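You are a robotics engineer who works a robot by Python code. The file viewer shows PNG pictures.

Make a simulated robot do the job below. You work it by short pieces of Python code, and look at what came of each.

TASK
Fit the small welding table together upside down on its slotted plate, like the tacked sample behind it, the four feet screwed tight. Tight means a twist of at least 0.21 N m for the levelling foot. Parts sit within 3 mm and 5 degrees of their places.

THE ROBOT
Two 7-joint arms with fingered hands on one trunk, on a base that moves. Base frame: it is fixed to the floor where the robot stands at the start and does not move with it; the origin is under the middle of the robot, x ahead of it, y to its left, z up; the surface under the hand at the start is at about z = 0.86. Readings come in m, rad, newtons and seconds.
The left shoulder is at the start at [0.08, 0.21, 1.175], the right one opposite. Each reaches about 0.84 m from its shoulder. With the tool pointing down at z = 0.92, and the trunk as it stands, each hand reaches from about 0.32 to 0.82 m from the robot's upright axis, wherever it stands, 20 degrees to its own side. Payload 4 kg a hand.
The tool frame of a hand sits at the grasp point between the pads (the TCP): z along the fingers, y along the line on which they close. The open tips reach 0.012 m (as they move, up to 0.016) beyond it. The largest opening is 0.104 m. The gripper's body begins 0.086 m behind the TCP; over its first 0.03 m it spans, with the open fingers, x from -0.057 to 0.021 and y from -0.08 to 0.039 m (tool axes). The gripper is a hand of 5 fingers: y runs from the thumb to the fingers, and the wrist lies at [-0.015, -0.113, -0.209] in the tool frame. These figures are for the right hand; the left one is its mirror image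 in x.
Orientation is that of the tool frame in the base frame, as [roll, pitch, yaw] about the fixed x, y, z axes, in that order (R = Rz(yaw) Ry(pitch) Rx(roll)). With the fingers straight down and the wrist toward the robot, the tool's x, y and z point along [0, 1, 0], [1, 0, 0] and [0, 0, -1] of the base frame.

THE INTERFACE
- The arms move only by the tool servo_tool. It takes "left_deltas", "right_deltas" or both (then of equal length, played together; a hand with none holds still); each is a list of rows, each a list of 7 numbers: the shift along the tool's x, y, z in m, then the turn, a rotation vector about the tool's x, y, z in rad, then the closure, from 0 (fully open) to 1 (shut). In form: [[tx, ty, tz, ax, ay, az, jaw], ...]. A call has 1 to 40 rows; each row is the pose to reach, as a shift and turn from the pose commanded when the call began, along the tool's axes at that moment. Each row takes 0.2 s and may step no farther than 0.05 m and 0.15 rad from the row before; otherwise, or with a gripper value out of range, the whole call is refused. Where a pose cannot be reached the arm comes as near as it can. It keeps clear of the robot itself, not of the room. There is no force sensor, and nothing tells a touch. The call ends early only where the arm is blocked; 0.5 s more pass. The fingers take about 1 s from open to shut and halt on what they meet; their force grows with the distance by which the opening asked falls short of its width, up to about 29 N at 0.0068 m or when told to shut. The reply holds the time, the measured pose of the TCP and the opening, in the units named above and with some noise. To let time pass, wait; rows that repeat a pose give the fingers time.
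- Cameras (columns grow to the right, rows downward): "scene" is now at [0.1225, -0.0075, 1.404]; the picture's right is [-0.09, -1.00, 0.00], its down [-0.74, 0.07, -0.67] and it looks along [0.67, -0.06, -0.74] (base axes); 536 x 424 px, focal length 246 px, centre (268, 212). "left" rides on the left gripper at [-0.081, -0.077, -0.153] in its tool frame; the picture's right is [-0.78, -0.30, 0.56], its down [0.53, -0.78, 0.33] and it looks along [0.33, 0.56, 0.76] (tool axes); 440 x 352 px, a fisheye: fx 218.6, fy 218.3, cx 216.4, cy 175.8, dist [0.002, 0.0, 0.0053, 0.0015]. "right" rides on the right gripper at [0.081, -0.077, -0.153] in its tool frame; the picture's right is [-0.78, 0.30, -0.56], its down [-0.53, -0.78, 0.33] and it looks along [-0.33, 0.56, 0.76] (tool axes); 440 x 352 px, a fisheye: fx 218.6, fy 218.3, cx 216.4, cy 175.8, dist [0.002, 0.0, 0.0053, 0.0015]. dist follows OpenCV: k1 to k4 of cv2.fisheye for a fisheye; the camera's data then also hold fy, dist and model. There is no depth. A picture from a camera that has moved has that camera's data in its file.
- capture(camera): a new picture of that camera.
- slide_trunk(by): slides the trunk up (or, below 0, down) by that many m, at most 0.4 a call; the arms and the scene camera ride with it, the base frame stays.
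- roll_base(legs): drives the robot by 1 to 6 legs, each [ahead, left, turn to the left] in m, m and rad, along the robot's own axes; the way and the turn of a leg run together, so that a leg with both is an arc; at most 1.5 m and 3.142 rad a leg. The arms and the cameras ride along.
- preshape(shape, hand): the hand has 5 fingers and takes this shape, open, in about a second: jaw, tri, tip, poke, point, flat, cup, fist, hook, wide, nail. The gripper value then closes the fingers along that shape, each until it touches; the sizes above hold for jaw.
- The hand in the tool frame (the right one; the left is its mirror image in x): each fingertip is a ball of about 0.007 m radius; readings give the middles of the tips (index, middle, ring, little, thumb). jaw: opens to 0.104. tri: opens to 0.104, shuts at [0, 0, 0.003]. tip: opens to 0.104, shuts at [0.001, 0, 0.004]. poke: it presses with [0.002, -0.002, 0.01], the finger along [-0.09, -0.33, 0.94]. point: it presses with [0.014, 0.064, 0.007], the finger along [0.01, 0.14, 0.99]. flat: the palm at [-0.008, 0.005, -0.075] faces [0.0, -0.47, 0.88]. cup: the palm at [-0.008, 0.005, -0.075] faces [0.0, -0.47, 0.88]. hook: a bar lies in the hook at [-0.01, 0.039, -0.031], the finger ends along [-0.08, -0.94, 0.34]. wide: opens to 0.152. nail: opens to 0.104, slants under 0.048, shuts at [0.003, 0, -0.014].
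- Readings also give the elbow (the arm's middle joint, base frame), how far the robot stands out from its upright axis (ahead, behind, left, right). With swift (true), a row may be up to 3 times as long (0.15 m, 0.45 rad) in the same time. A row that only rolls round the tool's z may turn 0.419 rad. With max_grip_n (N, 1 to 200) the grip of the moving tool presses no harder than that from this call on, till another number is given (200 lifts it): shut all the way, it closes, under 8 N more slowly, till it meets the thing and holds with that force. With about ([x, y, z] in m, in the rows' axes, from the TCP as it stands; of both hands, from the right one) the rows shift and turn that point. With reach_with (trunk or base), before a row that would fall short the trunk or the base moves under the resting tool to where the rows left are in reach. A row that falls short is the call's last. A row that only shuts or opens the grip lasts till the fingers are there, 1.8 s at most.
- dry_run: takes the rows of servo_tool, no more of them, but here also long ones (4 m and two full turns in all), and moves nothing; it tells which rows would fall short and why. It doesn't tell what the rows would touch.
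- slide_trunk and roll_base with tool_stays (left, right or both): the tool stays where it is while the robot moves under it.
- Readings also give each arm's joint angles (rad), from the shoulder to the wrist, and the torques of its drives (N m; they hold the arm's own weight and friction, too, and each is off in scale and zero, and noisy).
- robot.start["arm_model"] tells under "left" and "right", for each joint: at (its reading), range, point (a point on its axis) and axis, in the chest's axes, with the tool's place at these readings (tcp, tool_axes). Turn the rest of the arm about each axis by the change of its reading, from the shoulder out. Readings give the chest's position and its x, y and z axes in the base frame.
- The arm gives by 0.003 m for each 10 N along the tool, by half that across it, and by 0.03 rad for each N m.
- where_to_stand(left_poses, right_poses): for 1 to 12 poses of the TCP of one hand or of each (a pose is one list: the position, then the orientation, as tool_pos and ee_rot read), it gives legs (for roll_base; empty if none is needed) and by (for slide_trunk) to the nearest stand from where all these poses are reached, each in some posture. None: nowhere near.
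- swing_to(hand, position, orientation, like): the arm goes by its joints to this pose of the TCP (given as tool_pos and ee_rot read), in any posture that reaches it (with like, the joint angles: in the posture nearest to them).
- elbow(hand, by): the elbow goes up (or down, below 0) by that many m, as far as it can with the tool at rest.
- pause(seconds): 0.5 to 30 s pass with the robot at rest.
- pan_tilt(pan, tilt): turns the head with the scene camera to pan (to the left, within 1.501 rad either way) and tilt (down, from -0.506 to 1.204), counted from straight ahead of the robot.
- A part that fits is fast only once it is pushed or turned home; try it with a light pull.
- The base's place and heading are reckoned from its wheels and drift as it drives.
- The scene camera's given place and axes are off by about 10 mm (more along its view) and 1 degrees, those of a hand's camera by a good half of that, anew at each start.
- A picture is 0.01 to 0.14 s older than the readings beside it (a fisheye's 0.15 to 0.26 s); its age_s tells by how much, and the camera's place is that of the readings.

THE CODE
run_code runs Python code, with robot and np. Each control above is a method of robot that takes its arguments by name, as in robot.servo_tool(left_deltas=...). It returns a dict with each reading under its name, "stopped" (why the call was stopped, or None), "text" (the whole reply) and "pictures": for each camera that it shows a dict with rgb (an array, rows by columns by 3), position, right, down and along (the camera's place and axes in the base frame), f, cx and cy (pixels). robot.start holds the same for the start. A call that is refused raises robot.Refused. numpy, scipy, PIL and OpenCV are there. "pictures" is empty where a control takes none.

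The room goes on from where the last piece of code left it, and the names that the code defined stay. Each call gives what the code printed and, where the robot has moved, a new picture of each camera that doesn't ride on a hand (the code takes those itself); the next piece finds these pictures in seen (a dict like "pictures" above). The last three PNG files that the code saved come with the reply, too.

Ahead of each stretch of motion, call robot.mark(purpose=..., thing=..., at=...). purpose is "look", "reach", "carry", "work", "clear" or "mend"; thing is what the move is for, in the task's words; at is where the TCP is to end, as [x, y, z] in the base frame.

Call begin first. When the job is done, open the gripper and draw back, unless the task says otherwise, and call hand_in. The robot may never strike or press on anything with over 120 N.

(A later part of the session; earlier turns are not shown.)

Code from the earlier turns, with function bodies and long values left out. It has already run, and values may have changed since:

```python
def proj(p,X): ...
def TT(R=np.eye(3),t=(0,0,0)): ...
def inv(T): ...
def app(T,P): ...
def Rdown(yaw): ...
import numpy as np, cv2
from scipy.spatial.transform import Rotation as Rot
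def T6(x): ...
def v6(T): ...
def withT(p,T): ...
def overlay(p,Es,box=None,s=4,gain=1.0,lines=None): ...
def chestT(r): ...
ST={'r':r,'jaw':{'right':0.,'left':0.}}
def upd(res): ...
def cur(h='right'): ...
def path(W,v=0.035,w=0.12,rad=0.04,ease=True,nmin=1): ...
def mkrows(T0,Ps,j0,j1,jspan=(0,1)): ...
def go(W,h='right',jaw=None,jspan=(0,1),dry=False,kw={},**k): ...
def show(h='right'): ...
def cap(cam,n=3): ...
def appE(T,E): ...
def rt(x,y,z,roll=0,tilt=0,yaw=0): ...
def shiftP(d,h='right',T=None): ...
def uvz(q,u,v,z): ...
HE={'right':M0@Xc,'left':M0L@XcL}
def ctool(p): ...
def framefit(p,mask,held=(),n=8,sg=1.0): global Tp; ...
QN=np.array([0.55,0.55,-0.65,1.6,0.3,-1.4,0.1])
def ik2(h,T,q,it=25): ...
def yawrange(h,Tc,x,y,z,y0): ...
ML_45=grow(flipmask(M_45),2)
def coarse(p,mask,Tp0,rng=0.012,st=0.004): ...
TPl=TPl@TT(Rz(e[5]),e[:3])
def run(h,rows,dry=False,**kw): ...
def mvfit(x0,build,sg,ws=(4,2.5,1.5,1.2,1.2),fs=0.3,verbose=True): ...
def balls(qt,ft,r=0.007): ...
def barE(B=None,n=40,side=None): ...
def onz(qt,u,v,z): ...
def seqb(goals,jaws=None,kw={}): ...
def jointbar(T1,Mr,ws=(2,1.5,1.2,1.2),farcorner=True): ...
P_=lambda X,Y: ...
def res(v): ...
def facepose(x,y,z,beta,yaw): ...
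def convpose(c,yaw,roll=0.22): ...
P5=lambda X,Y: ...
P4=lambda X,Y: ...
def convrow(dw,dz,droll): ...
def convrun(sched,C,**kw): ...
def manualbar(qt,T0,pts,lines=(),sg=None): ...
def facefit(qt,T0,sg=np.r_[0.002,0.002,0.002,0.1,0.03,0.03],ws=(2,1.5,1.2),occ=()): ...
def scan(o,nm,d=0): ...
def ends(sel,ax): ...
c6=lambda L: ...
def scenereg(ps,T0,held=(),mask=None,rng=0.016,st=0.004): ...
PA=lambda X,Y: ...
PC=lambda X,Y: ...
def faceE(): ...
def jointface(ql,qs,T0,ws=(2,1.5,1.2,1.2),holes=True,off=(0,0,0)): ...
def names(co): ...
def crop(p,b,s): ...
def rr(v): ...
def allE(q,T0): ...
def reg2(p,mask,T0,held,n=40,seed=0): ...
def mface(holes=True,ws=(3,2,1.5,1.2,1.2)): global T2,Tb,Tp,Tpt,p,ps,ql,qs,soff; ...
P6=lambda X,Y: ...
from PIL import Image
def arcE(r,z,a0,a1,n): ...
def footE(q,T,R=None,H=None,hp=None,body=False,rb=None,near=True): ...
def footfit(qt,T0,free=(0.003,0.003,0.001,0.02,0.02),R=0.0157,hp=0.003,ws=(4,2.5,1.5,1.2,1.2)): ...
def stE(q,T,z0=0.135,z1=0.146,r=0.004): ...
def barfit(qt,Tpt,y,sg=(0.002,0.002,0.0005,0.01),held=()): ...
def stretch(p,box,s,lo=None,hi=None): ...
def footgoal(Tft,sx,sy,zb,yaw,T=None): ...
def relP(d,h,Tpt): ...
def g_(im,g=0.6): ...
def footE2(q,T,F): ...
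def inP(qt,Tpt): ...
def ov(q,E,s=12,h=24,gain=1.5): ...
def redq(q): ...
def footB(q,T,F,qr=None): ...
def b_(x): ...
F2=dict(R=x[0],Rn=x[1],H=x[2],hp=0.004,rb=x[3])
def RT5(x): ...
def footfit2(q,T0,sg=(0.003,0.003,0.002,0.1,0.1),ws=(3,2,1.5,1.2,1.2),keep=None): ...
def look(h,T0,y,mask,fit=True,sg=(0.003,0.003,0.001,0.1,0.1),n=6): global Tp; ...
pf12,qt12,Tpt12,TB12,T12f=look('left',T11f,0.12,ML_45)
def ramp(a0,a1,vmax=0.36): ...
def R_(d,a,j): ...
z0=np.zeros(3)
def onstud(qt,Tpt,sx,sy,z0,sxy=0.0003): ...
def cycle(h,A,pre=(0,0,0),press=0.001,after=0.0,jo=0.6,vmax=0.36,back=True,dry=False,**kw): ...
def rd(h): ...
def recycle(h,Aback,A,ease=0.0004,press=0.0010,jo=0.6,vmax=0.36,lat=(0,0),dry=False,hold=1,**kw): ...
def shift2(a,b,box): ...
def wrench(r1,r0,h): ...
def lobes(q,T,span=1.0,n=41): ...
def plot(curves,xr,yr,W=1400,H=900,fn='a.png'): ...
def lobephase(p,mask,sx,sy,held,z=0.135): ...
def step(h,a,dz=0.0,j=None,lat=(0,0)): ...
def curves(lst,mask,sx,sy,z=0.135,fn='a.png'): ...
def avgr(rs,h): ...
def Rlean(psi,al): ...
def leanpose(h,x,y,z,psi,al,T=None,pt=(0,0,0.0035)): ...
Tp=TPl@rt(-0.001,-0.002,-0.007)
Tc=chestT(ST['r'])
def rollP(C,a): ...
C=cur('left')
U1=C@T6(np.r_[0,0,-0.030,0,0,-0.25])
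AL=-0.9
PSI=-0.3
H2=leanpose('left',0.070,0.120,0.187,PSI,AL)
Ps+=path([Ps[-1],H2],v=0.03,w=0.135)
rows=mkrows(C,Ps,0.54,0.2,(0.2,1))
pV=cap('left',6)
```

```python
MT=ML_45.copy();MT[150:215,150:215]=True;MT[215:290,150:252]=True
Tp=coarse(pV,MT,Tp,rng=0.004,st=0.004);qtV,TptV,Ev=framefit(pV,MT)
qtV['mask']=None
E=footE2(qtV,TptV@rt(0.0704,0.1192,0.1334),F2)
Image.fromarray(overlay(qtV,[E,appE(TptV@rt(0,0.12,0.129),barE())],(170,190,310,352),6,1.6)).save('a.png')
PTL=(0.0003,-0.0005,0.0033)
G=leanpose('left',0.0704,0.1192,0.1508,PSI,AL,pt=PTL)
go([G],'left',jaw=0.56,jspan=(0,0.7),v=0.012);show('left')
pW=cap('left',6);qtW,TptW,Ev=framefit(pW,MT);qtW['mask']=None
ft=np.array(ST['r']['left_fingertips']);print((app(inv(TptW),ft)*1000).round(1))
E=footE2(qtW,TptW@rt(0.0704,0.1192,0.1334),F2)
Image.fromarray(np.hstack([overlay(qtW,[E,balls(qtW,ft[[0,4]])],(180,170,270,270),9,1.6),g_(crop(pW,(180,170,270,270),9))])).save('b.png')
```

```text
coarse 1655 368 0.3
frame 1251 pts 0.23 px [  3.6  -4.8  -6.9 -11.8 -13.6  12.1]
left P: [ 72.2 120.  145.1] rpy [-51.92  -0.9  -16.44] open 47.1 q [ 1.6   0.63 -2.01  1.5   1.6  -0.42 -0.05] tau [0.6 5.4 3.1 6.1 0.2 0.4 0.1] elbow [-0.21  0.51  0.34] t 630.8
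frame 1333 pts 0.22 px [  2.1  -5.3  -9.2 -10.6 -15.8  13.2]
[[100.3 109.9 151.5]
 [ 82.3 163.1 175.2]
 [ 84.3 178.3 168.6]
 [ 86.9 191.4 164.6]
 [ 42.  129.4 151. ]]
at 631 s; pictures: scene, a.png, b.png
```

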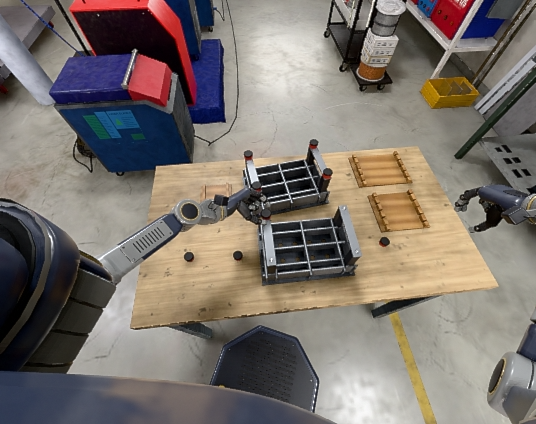

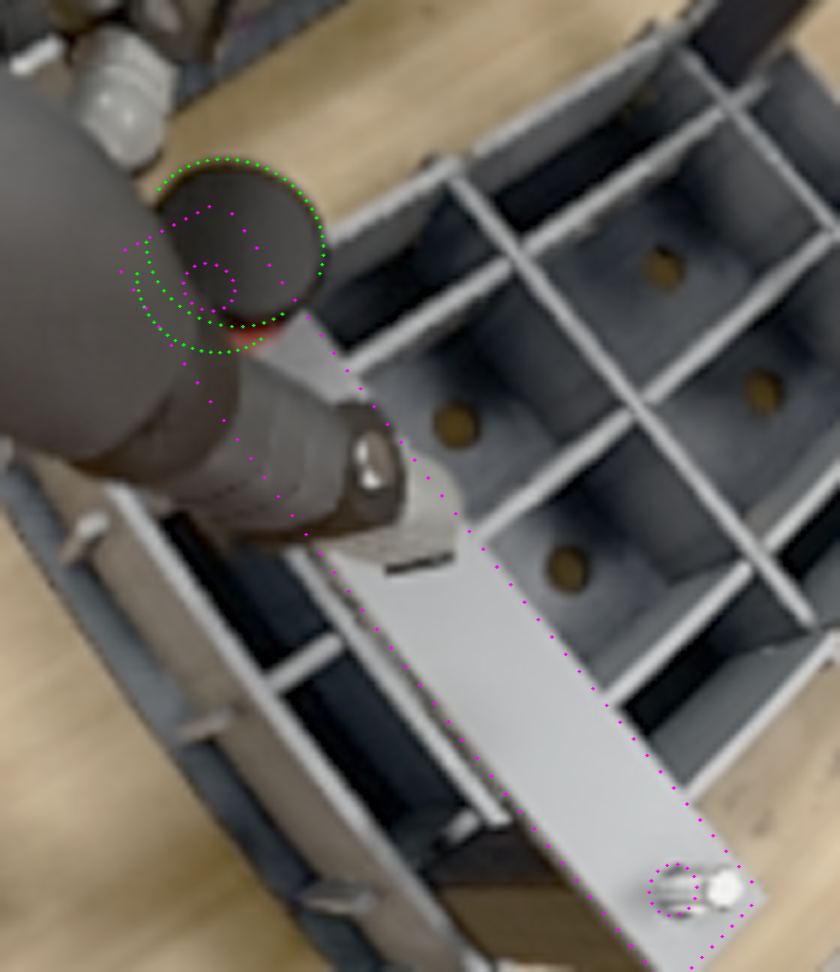

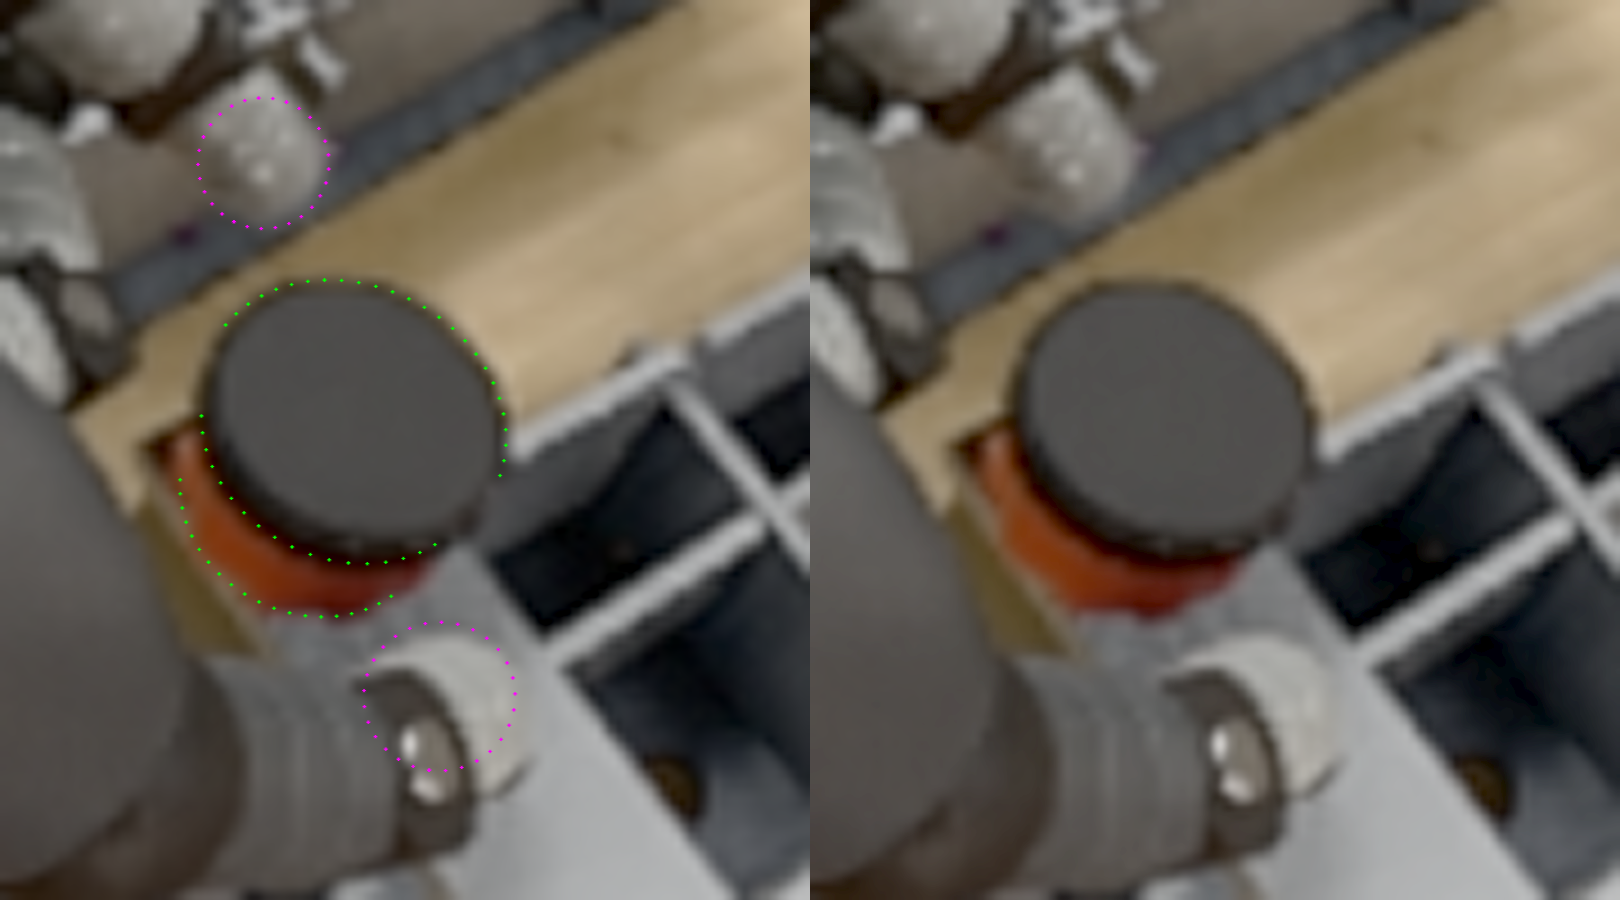

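```python
robot.mark(purpose='work',thing='levelling foot',at=cur('left')[:3,3].round(3).tolist())
rW=dict(ST['r'])
u=relP((-0.0005,-0.0003,-0.001),'left',TptW)
run('left',[R_(u,0,0.62),R_(u,0,1),R_(u,0,1),R_(u,0,1)],max_grip_n=25);rX=dict(ST['r']);rd('left');pX=cap('left',6);wrench(rX,rW,'left')
def twistrows(Tpt,c,angs,j=1.0):
    """rows that turn the hand clockwise (seen from above) about the upright line through c (plate frame)"""
    o=[]
    for a in angs:
        D=Tpt@rt(c[0],c[1],0,0,0,-a)@rt(-c[0],-c[1],0)@inv(Tpt);o.append([float(x) for x in v6(D)]+[j])
    return o
qtX,TptX,Ev=framefit(pX,MT)
Image.fromarray(np.hstack([g_(crop(p,(180,170,270,270),9)) for p in (pW,pX)])).save('b.png')
curves([('W',pW),('X',pX)],MT,0.0704,0.1192,z=0.1334)
```

```text
tips [[-0.5, 16.9, 4.1], [8.4, -4.7, -52.9], [-0.5, -22.0, 2.6]] tau [0.53, 5.1, 4.24, 6.4, 0.65, 0.52, 0.1] w 0.0255
F [1.6 0.1 1.8] M [-0.08  0.07 -0.37] sdMz 0.27
frame 1324 pts 0.23 px [  2.9  -5.3  -8.4 -11.5 -16.7  14.9]
frame 1337 pts 0.21 px [  2.1  -5.3  -9.2 -10.7 -16.9  13.5]
45 pts 0.37 px
bar [ 2.8 -0.7  0.6 -2.5] [0.4 0.3 0.5 3. ] holes [[72.8, 119.1, 133.6], [-67.2, 119.4, 133.6]]
W foot [ 70.5 119.  133.8] in tool [13.4 -2.3 14.7]
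frame 1323 pts 0.24 px [  2.9  -5.3  -8.4 -11.7 -17.   14.9]
44 pts 0.33 px
bar [-0.4 -0.7  0.6 -3.2] [0.6 0.3 0.5 2.9] holes [[69.6, 119.0, 133.6], [-70.4, 119.5, 133.6]]
X foot [ 70.8 119.2 133.6] in tool [11.9 -0.9 12.3]
at 632 s; pictures: scene, b.png, a.png
```

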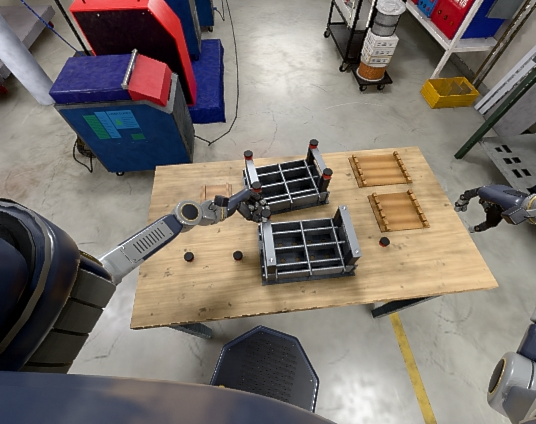

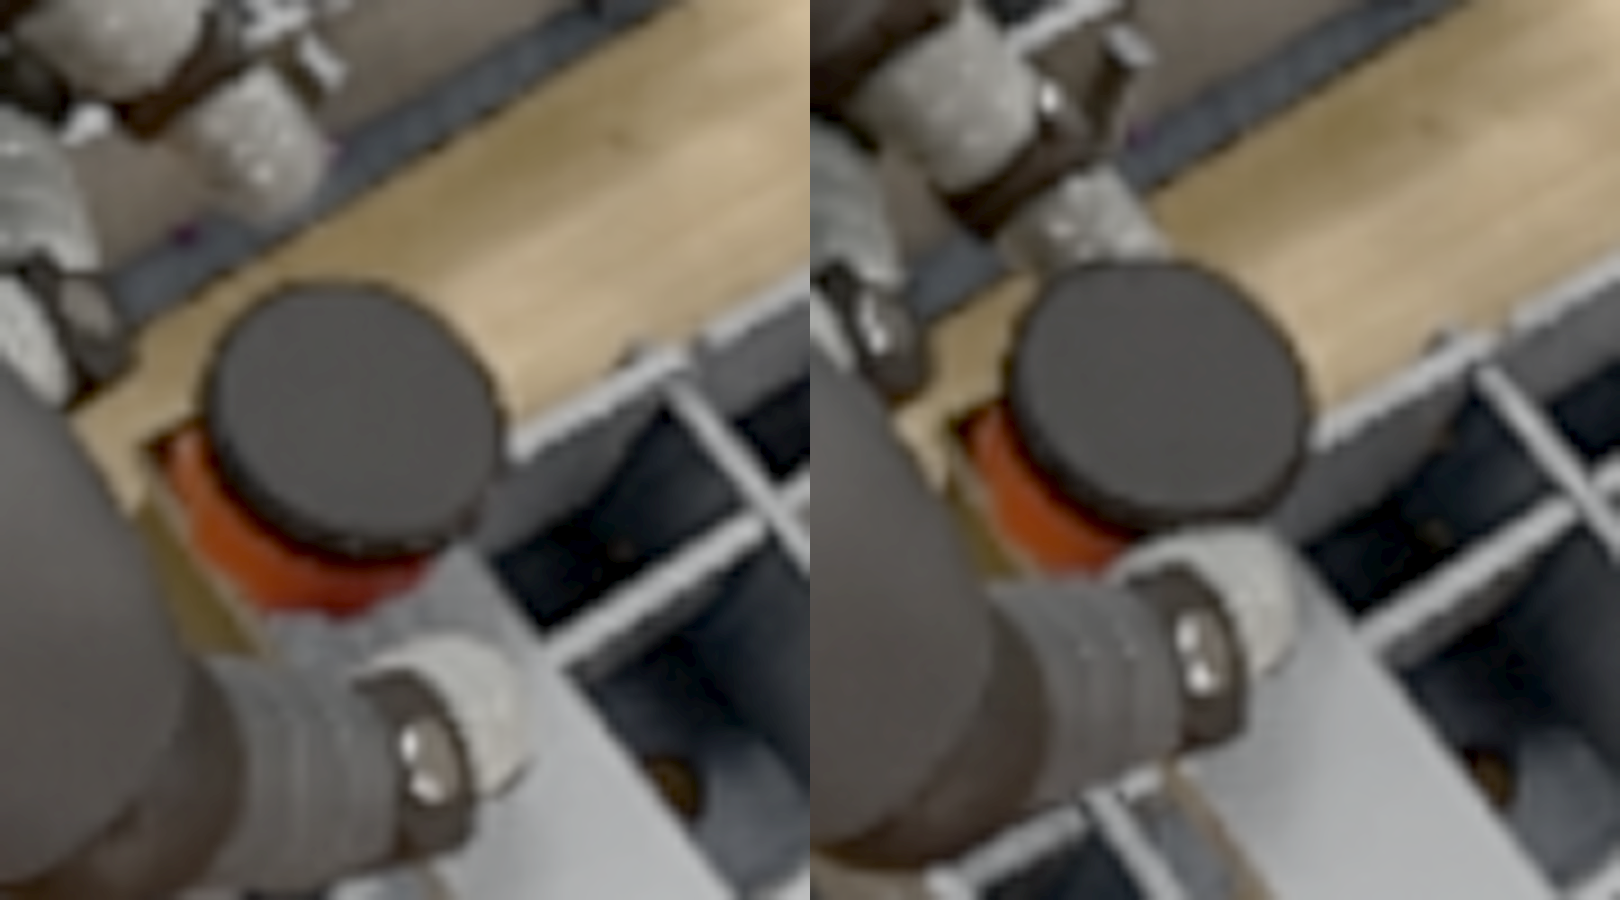

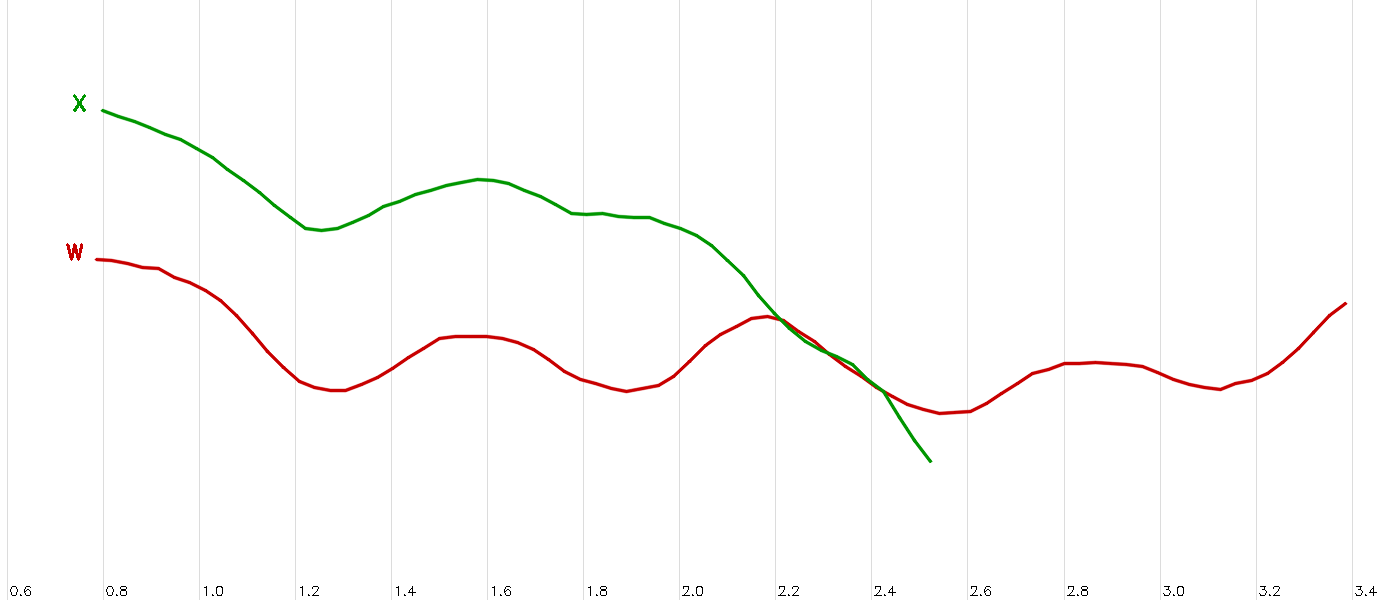

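```python
run('left',twistrows(TptX,(0.0706,0.1192),(0.08,0.19,0.28,0.3)));rY=dict(ST['r']);rd('left');pY=cap('left',6);wrench(rY,rX,'left');show('left')
Image.fromarray(np.hstack([g_(crop(p,(180,170,270,270),9)) for p in (pX,pY)])).save('b.png')
curves([('W',pW),('X',pX),('Y',pY)],MT,0.0704,0.1192,z=0.1334)
```

```text
tips [[-0.5, 15.0, 2.4], [8.5, -2.7, -59.5], [-2.1, -22.2, 2.9]] tau [1.03, 6.7, 4.59, 8.08, 1.71, -0.47, 0.23] w 0.0225
F [-3.8  4.8  7.8] M [-0.06  0.02 -0.12] sdMz 0.26
left P: [ 71.6 119.  143.2] rpy [-51.46  -0.99 -33.21] open 22.5 q [ 1.36  0.64 -1.73  1.31  1.82 -0.76 -0.38] tau [ 1.   6.7  4.6  8.1  1.7 -0.5  0.2] elbow [-0.17  0.5   0.33] t 633.7
frame 1335 pts 0.22 px [  2.1  -5.3  -9.2 -10.8 -17.2  13.6]
45 pts 0.36 px
bar [ 2.9 -0.8  0.6 -2.3] [0.4 0.3 0.5 2.9] holes [[72.9, 119.1, 133.6], [-67.1, 119.4, 133.6]]
W foot [ 70.6 119.  133.8] in tool [13.4 -2.3 14.8]
frame 1324 pts 0.24 px [  2.9  -5.4  -8.5 -11.8 -16.9  15. ]
44 pts 0.32 px
bar [-0.4 -0.8  0.6 -3.3] [0.6 0.3 0.5 2.9] holes [[69.6, 119.0, 133.6], [-70.4, 119.5, 133.6]]
X foot [ 70.7 119.2 133.6] in tool [11.9 -0.9 12.3]
frame 1356 pts 0.23 px [  0.5  -4.5  -6.4 -15.  -18.    6.2]
60 pts 0.33 px
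bar [  0.2   1.    0.6 -26.5] [0.6 0.3 0.5 2.3] holes [[70.1, 119.2, 133.6], [-69.8, 122.9, 133.6]]
Y foot [ 71.1 119.2 133.4] in tool [10.8 -2.2 11.5]
at 634 s; pictures: scene, b.png, a.png
```

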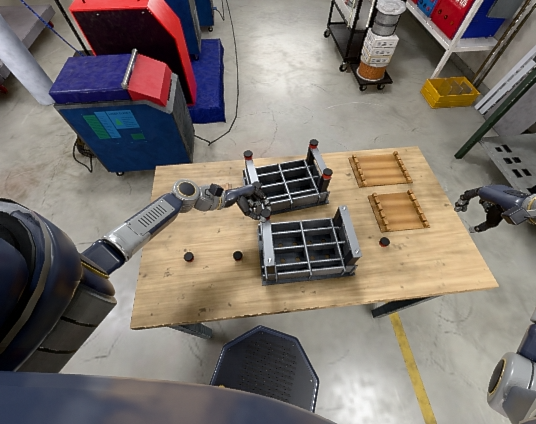

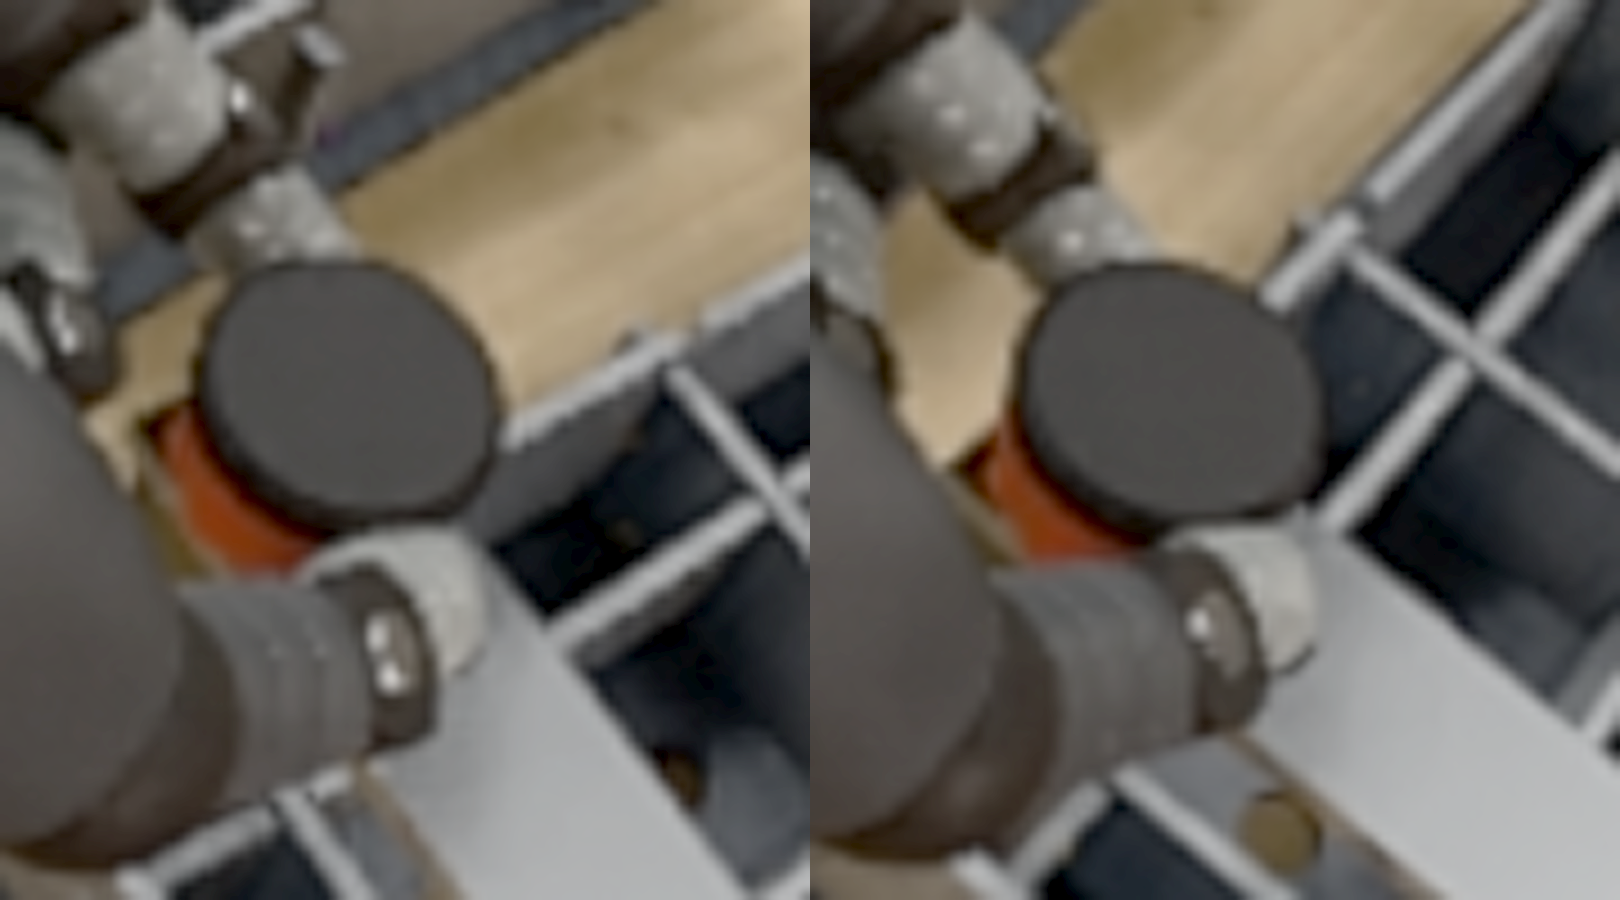

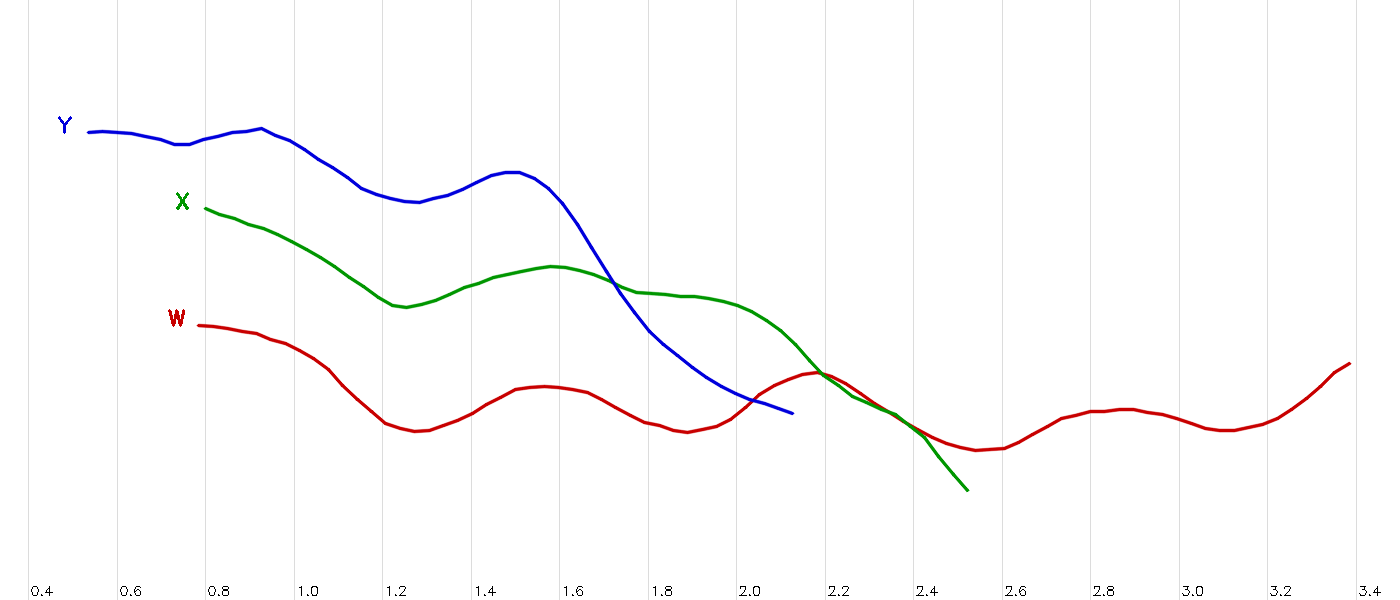

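```python
robot.mark(purpose='clear',thing='levelling foot',at=H2[:3,3].round(3).tolist())
run('left',[R_(z0,0,0.5),R_(z0,0,0.5)],max_grip_n=12);rZ=dict(ST['r']);rd('left');wrench(rY,rZ,'left')
pZ=cap('left',6);curves([('W',pW),('Z',pZ)],MT,0.0704,0.1192,z=0.1334)
Tc=chestT(ST['r'])
for dx,dy in [(0,0),(-0.06,0),(-0.10,0),(-0.06,-0.12),(-0.10,-0.18)]:
    T2=TPl@rt(dx,dy,0)@inv(TPl)@Tc
    print(dx,dy,'L NL',yawrange('left',T2,-0.07,0.12,0.148,-1.6),'L NR',yawrange('left',T2,-0.07,-0.12,0.148,-1.0),'R NR',yawrange('right',T2,-0.07,-0.12,0.148,0.8),'R FR',yawrange('right',T2,0.07,-0.12,0.148,0),'R NL',yawrange('right',T2,-0.07,0.12,0.148,1.8),
      'pick',yawrange('left',T2,0.015,0.379,0.005,-0.6),yawrange('right',T2,0.003,0.22,0.005,1.0),yawrange('left',T2,0.003,0.22,0.005,-0.6),yawrange('right',T2,0.0,-0.279,0.005,0))
```

```text
tips [[-0.5, 33.5, 3.5], [7.8, -4.6, -46.5], [0.3, -34.9, 3.2]] tau [0.8, 7.37, 3.83, 5.36, 0.76, 0.02, 0.04] w 0.0521
F [-2.5  0.9  6.8] M [ 0.02 -0.06  0.07] sdMz 0.26
frame 1334 pts 0.22 px [  2.1  -5.3  -9.2 -11.4 -17.   13.1]
45 pts 0.36 px
bar [ 2.7 -0.8  0.6 -1.9] [0.4 0.3 0.5 2.9] holes [[72.7, 119.0, 133.6], [-67.3, 119.3, 133.6]]
W foot [ 70.5 118.9 133.8] in tool [13.5 -2.3 14.8]
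frame 1356 pts 0.24 px [  0.9  -4.9  -6.1 -14.2 -17.5  11.9]
58 pts 0.31 px
bar [ 0.5 -0.7  0.6 -0.9] [0.5 0.3 0.5 2.3] holes [[70.5, 119.2, 133.6], [-69.5, 119.4, 133.6]]
Z foot [ 70.7 119.3 133.5] in tool [11.9 -1.8 12.5]
0 0 L NL [-3.2, -0.8] L NR [-2.8, 0.8] R NR [-1.6, 2.8] R FR [-2.0, 1.6] R NL [0.6, 3.8] pick [-3.0, 0.6] [-0.6, 1.4] [-3.6, 0.4] [-1.8, 0.6]
-0.06 0 L NL [-3.6, 1.4] L NR [-2.6, 0.6] R NR [-1.8, 3.0] R FR [-1.6, 1.0] R NL [-1.4, 2.8] pick [-3.0, 2.8] [0.0, 1.0] [-3.4, 0.8] [-1.4, 0.2]
-0.1 0 L NL [-3.8, 0.8] L NR [-2.2, 0.6] R NR [-2.6, 2.0] R FR [-1.2, 0.8] R NL [-1.6, 2.2] pick [-2.0, 2.4] None [-2.4, 2.0] [-0.8, 0]
-0.06 -0.12 L NL [-2.0, 0.4] L NR [-4.2, 0.6] R NR [-1.4, 3.4] R FR [-1.4, 1.2] R NL [-1.2, 2.2] pick [-1.6, 2.8] None [-3.0, 1.0] [-1.4, 0.8]
-0.1 -0.18 L NL [-2.0, 1.2] L NR [-4.0, 0.8] R NR [-2.0, 2.2] R FR [-0.8, 1.0] R NL [-0.6, 1.8] pick [-0.8, 2.2] None [-2.0, 2.6] [-1.0, 0.6]
at 635 s; pictures: scene, a.png
```

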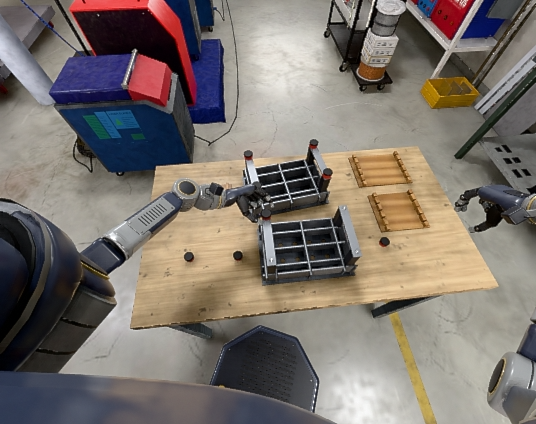

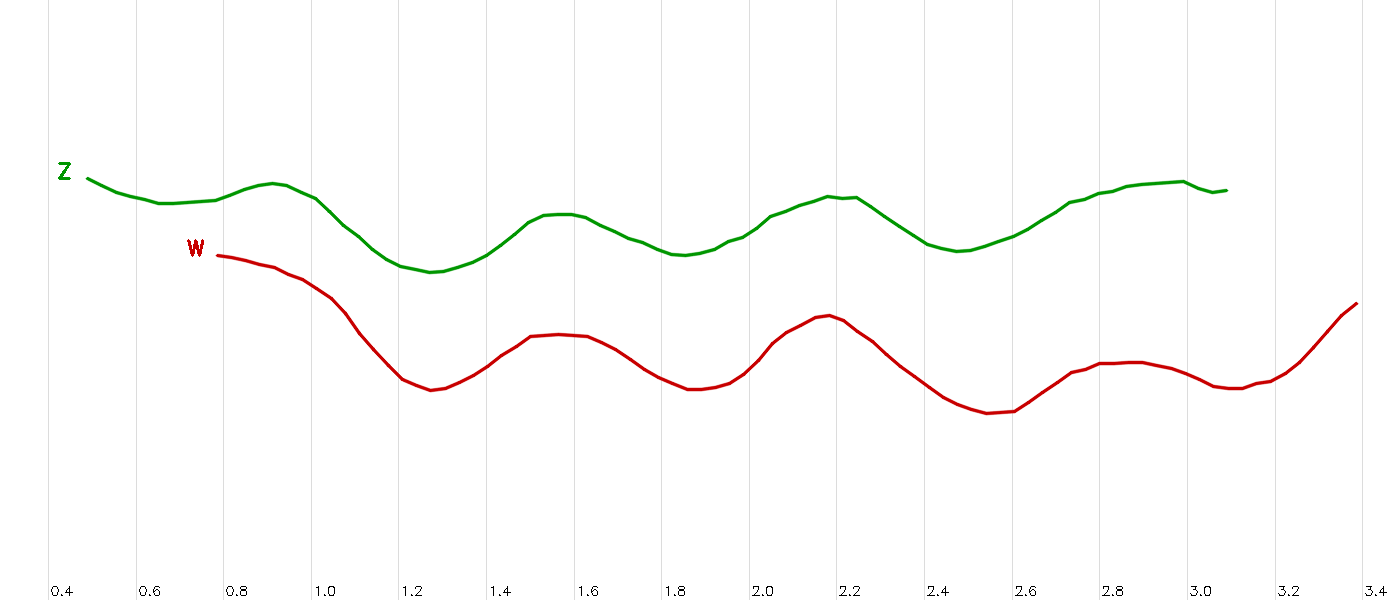

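```python
F2=dict(F2);print(F2)
q12=inP(qt12,Tpt12);g=uvz(q12,1067/2.5,342/2.5,0.015);print(g)
Tp=TPl@rt(-0.001,-0.002,-0.007)
C=cur('left');Hf=Tp@TT(Rdown(0.0),(0.015,0.379,0.058))
robot.mark(purpose='reach',thing='levelling foot',at=(Tp@np.array([0.015,0.379,0.011,1]))[:3].round(3).tolist())
W=[shiftP(np.array([0,0.008,0.035]),'left',C),leanpose('left',0.04,0.28,0.15,-0.3,-0.45),Hf]
print(go(W,'left',v=0.04,dry=True)[:60])
go(W,'left',v=0.04,jaw=0.2,jspan=(0.2,1));upd(robot.preshape(shape='tri',hand='left'));ST['jaw']['left']=0.0;show('left')
pg1=cap('left',6)
Image.fromarray(crop(pg1,(0,0,440,352),2.5)).save('a.png')
```

```text
{'R': np.float64(0.015634659040896164), 'Rn': np.float64(0.014729287399838805), 'H': np.float64(0.01886529522433075), 'hp': 0.004, 'rb': np.float64(0.013848874035786624)}
[0.0175 0.38   0.015 ]
every row is in reach
left fingertips at the last pose, as n
left P: [ 13.5 378.2  51.4] rpy [ 0.11 -0.03 -0.01] open 100.2 q [ 1.86  1.01 -2.56  1.74 -0.23 -0.68  1.54] tau [ 0.8  7.7  3.   4.3 -0.6 -0.1  0.2] elbow [-0.24  0.6   0.43] t 639.0
at 639 s; pictures: scene, a.png
```

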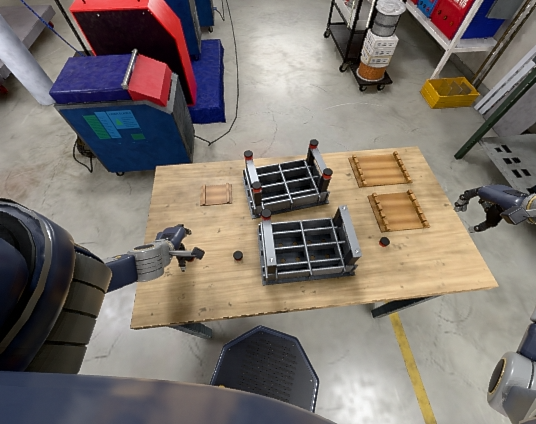

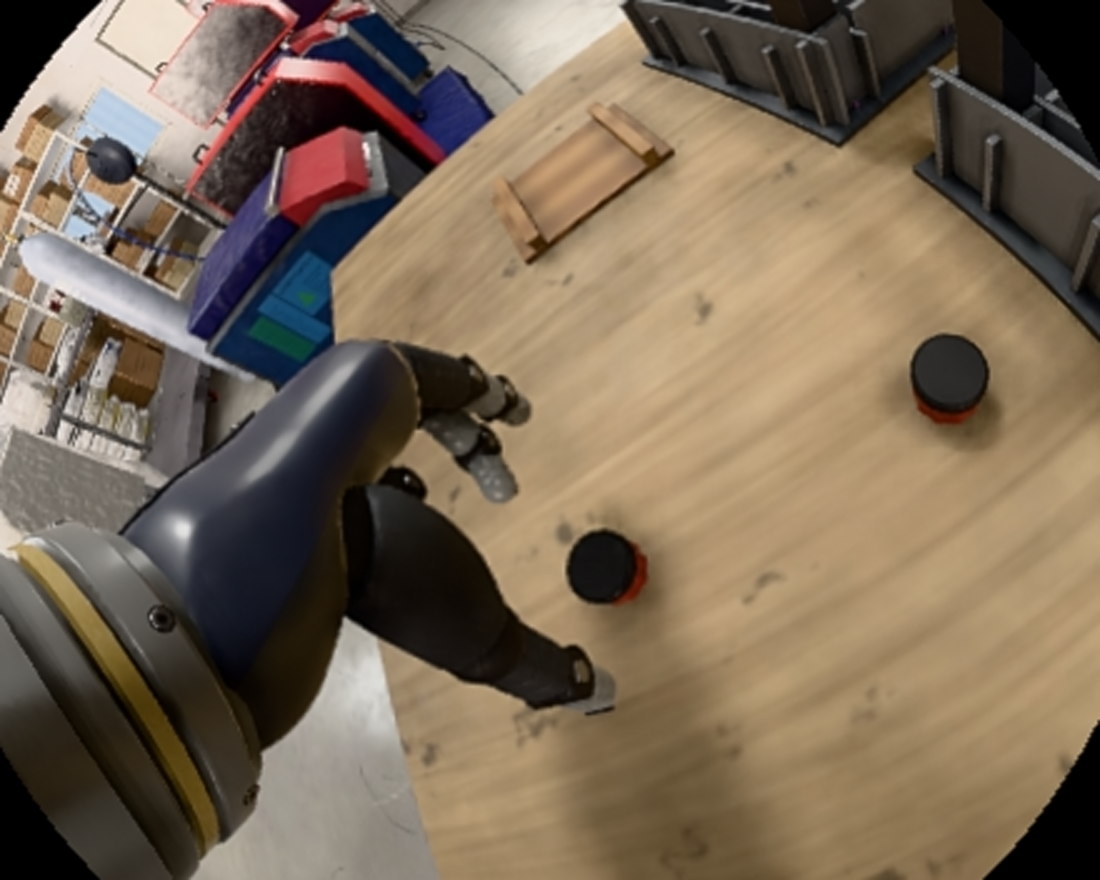

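```python
def benchfoot(p,h,guess,Tpw,z=-0.004,sz=0.0015):
    q=withT(p,inv(Tpw)@ctool(p)@HE[h]);q['mask']=None;qr=redq(q)
    # start from the darkest blob near the guess
    uv=proj(q,np.array([guess[0],guess[1],z+0.018]));im=cv2.GaussianBlur(q['rgb'].astype(np.float32).mean(2),(0,0),5)
    u0,v0=int(uv[0]),int(uv[1]);sub=im[v0-9:v0+10,u0-9:u0+10];k=np.unravel_index(sub.argmin(),sub.shape);g=uvz(q,u0-9+k[1],v0-9+k[0],z+0.018)
    x,s=mvfit([g[0],g[1],z],lambda x:footB(q,rt(*x),F2,qr),[0.004,0.004,sz],ws=(5,3,2,1.5,1.2));print('foot',(x*1000).round(1),(s*1000).round(1))
    return x,q
x,q=benchfoot(pg1,'left',(0.016,0.379),Tp);x2,_=benchfoot(pg1,'left',(0.003,0.219),Tp)
Image.fromarray(np.hstack([ov(q,footE2(q,rt(*x),F2)),ov(q,footE2(q,rt(*x2),F2))])).save('b.png')
```

```text
64 pts 0.27 px
foot [  9.1 381.4  -5.2] [0.3 0.3 0.7]
64 pts 0.19 px
foot [ -4.2 223.   -3.3] [0.2 0.2 0.6]
at 639 s; pictures: b.png
```

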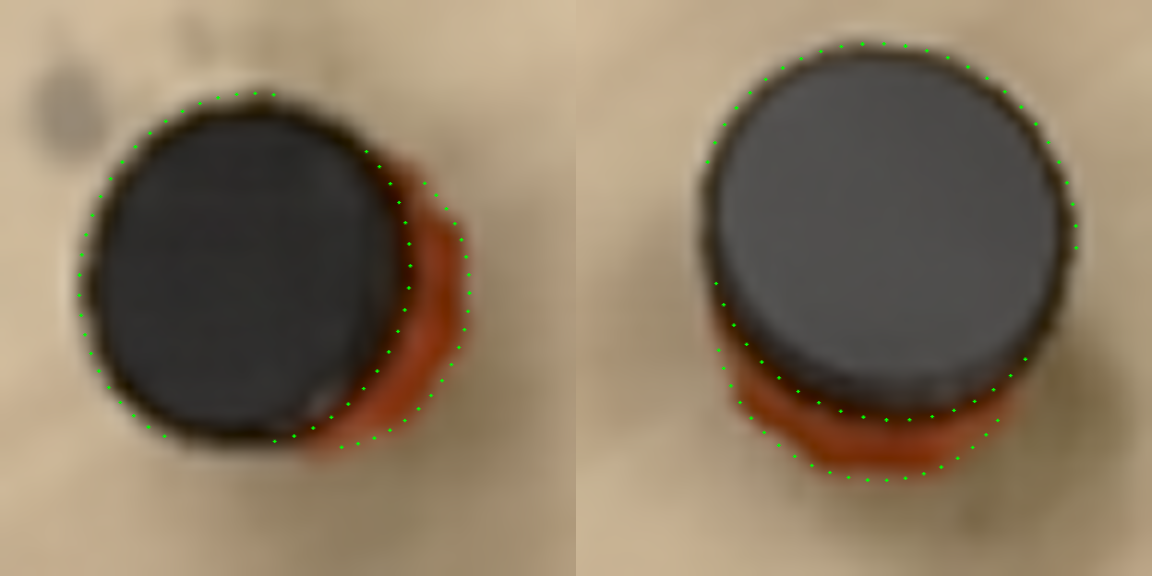

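```python
x,q=benchfoot(pg1,'left',(0.009,0.381),Tp,z=-0.0045,sz=0.0003)
FT_L=TT(np.eye(3),(0.0015,-0.0003,0.0168))
Gg=footgoal(FT_L,x[0],x[1],x[2],0.0)
go([Gg@T6(np.r_[0,0,-0.022,0,0,0]),Gg],'left',jaw=0.58,jspan=(0,0.7),v=0.015);show('left')
pg2=cap('left',6);x2,q2=benchfoot(pg2,'left',x[:2],Tp,z=x[2],sz=0.001)
Tft=inv(ctool(pg2))@Tp@rt(*x2);print('in tool',(Tft[:3,3]*1000).round(1))
Image.fromarray(overlay(q2,[footE2(q2,rt(*x2),F2)],(180,160,280,265),9,1.5)).save('b.png')
```

```text
64 pts 0.28 px
foot [  8.8 381.1  -4.6] [0.1 0.1 0.3]
off target (tool axes) [ 0.0002  0.0055 -0.0322 -0.0006  0.002   0.0001]
left P: [ 13.6 377.8  37.4] rpy [ 0.11 -0.03 -0.01] open 79.7 q [ 1.87  0.98 -2.56  1.7  -0.26 -0.66  1.54] tau [ 0.9  7.5  3.1  4.4 -0.6 -0.1  0.1] elbow [-0.25  0.59  0.42] t 639.9
33 pts 0.31 px
foot [  5.3 376.8  -4.3] [0.3 0.4 0.9]
in tool [-2.7 -9.6 48. ]
at 640 s; pictures: scene, b.png
```

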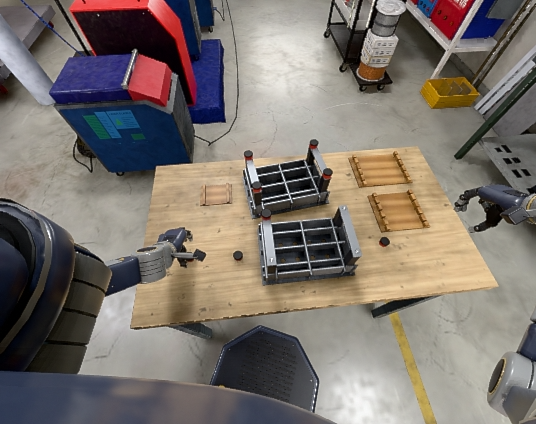

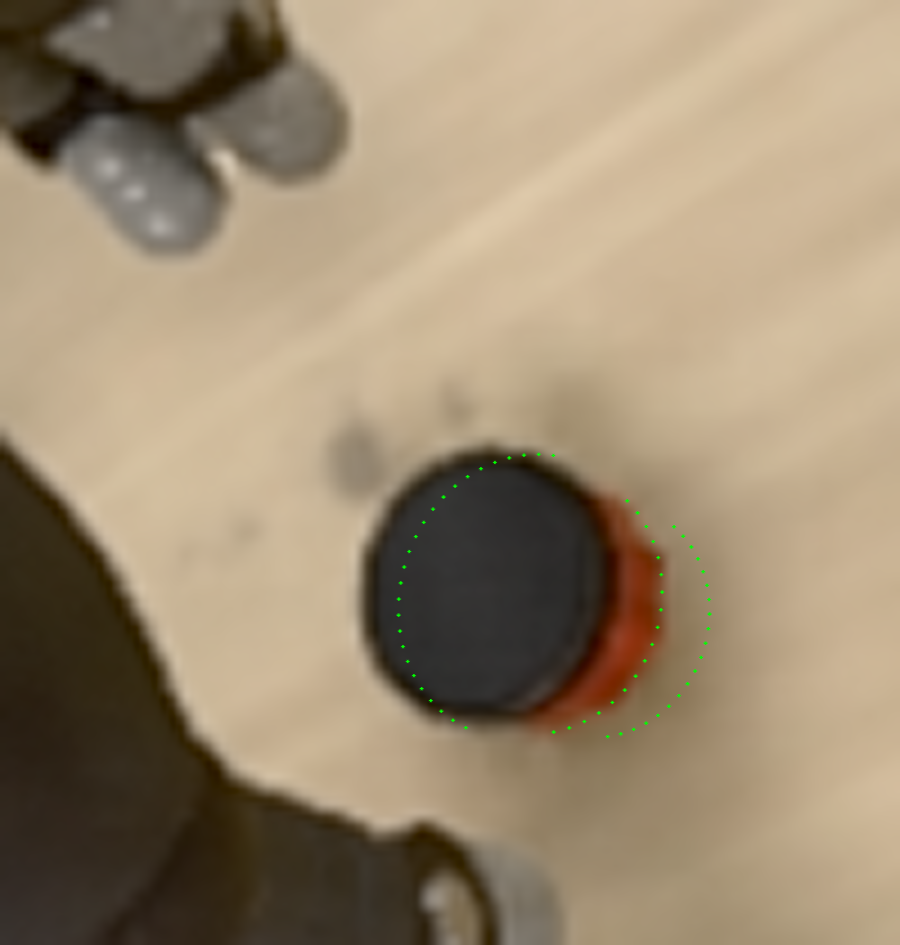

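```python
print(ST['r']['text'][:300])
upd(robot.elbow(hand='left',by=-0.07));show('left')
ST['jaw']['left']=1-0.0797/0.104
pg2=cap('left',6);x2,q2=benchfoot(pg2,'left',x[:2],Tp,z=x[2],sz=0.0005)
Image.fromarray(ov(q2,footE2(q2,rt(*x2),F2))).save('b.png')
Gg=footgoal(FT_L,x2[0],x2[1],x2[2],0.0)
print(go([Gg],'left',jaw=0.58,jspan=(0,0.7),v=0.015,dry=True)[:200])
```

```text
time: 639.9
left_tool_pos: [0.7632, -0.553, 0.9068]
left_ee_rot: [3.141, -0.002, -1.747]
left_gripper_width: 0.0797
left_shape: tri
left_fingertips: [[-0.0094, 0.044, 0.0034], [0.0094, 0.0449, 0.0037], [0.0251, -0.0065, -0.0563], [0.0357, -0.0082, -0.0624], [0.0005, -0.0448, 0.0036]]
left_joint angl
left P: [ 13.7 377.7  37.5] rpy [ 0.11 -0.03 -0.01] open 69.1 q [ 1.87  0.98 -2.56  1.7  -0.26 -0.66  1.54] tau [ 0.6  7.8  3.3  4.4 -0.6 -0.1  0. ] elbow [-0.25  0.59  0.42] t 641.0
31 pts 0.25 px
foot [  5.4 376.8  -4.5] [0.2 0.2 0.5]
left hand would fall short: row 2, 3, 4 (row 2: joint 1, 3 at its end (1 is at the shoulder); short by 0.014 m and 0.0 rad; another posture of the arm reaches the last pose; with reach_with the robot
at 641 s; pictures: scene, b.png
```

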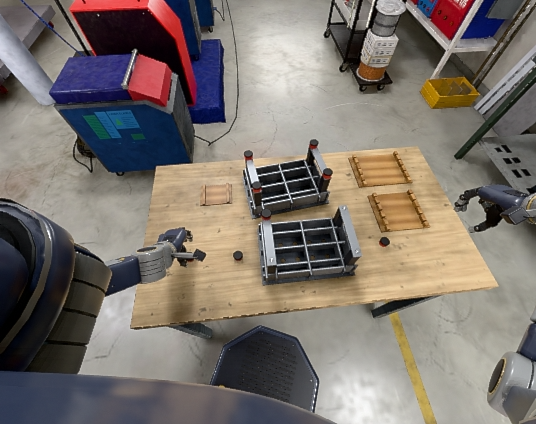

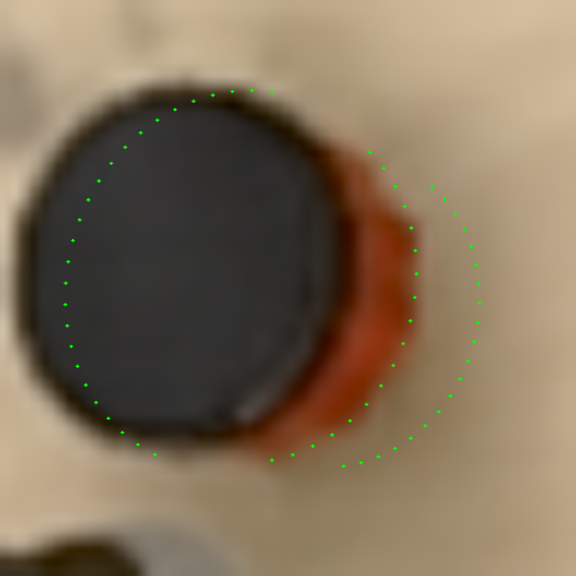

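```python
def benchfoot(p,h,guess,Tpw,z=-0.004,sz=0.0015):
    q=withT(p,inv(Tpw)@ctool(p)@HE[h]);q['mask']=None;qr=redq(q);best=None
    g=q['rgb'].astype(np.float32).mean(2);rr=qr['rgb'][...,0]
    t=np.linspace(0,2*np.pi,24,endpoint=False)
    for dx in np.arange(-0.012,0.0121,0.001):
        for dy in np.arange(-0.012,0.0121,0.001):
            c=np.array([guess[0]+dx,guess[1]+dy,z+F2['H']]);sc=[]
            for r_ in (0.012,0.0185):
                uv=proj(q,c+np.c_[r_*np.cos(t),r_*np.sin(t),0*t]).astype(np.float32);sc.append((cv2.remap(g+rr,uv[None,:,0],uv[None,:,1],cv2.INTER_LINEAR)).clip(0,130).mean())
            if best is None or sc[1]-sc[0]>best[0]:best=(sc[1]-sc[0],c)
    x,s=mvfit([best[1][0],best[1][1],z],lambda x:footB(q,rt(*x),F2,qr),[0.003,0.003,sz],ws=(3,2,1.5,1.2));print('foot',(x*1000).round(1),(s*1000).round(1))
    return x,q
x2,q2=benchfoot(pg2,'left',x[:2],Tp,z=-0.0045,sz=0.0005)
Image.fromarray(ov(q2,footE2(q2,rt(*x2),F2))).save('b.png')
for yw in (0.4,0.2,-0.2,-0.4,-0.6):
    Gg=footgoal(FT_L,x2[0],x2[1],x2[2],yw)
    print(yw,go([Gg],'left',jaw=0.58,jspan=(0,0.7),v=0.015,dry=True)[:140])
```

```text
64 pts 0.22 px
foot [  9.3 381.4  -4.7] [0.2 0.2 0.4]
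0.4 every row is in reach
left fingertips at the last pose, as now bent (base frame): [[0.727, -0.554, 0.87], [0.73, -0.571, 0.87], [0.781, -0.5
0.2 left hand would fall short: row 2, 3, 4 (row 2: joint 1, 3 at its end (1 is at the shoulder); short by 0.007 m and 0.035 rad; another postur
-0.2 left hand would fall short: row 2, 3, 4 (row 2: joint 1, 3 at its end (1 is at the shoulder); short by 0.007 m and 0.035 rad; another postur
-0.4 every row is in reach
left fingertips at the last pose, as now bent (base frame): [[0.74, -0.523, 0.871], [0.729, -0.538, 0.871], [0.762, -0
-0.6 every row is in reach
left fingertips at the last pose, as now bent (base frame): [[0.747, -0.518, 0.871], [0.734, -0.53, 0.871], [0.757, -0
at 641 s; pictures: scene, b.png
```

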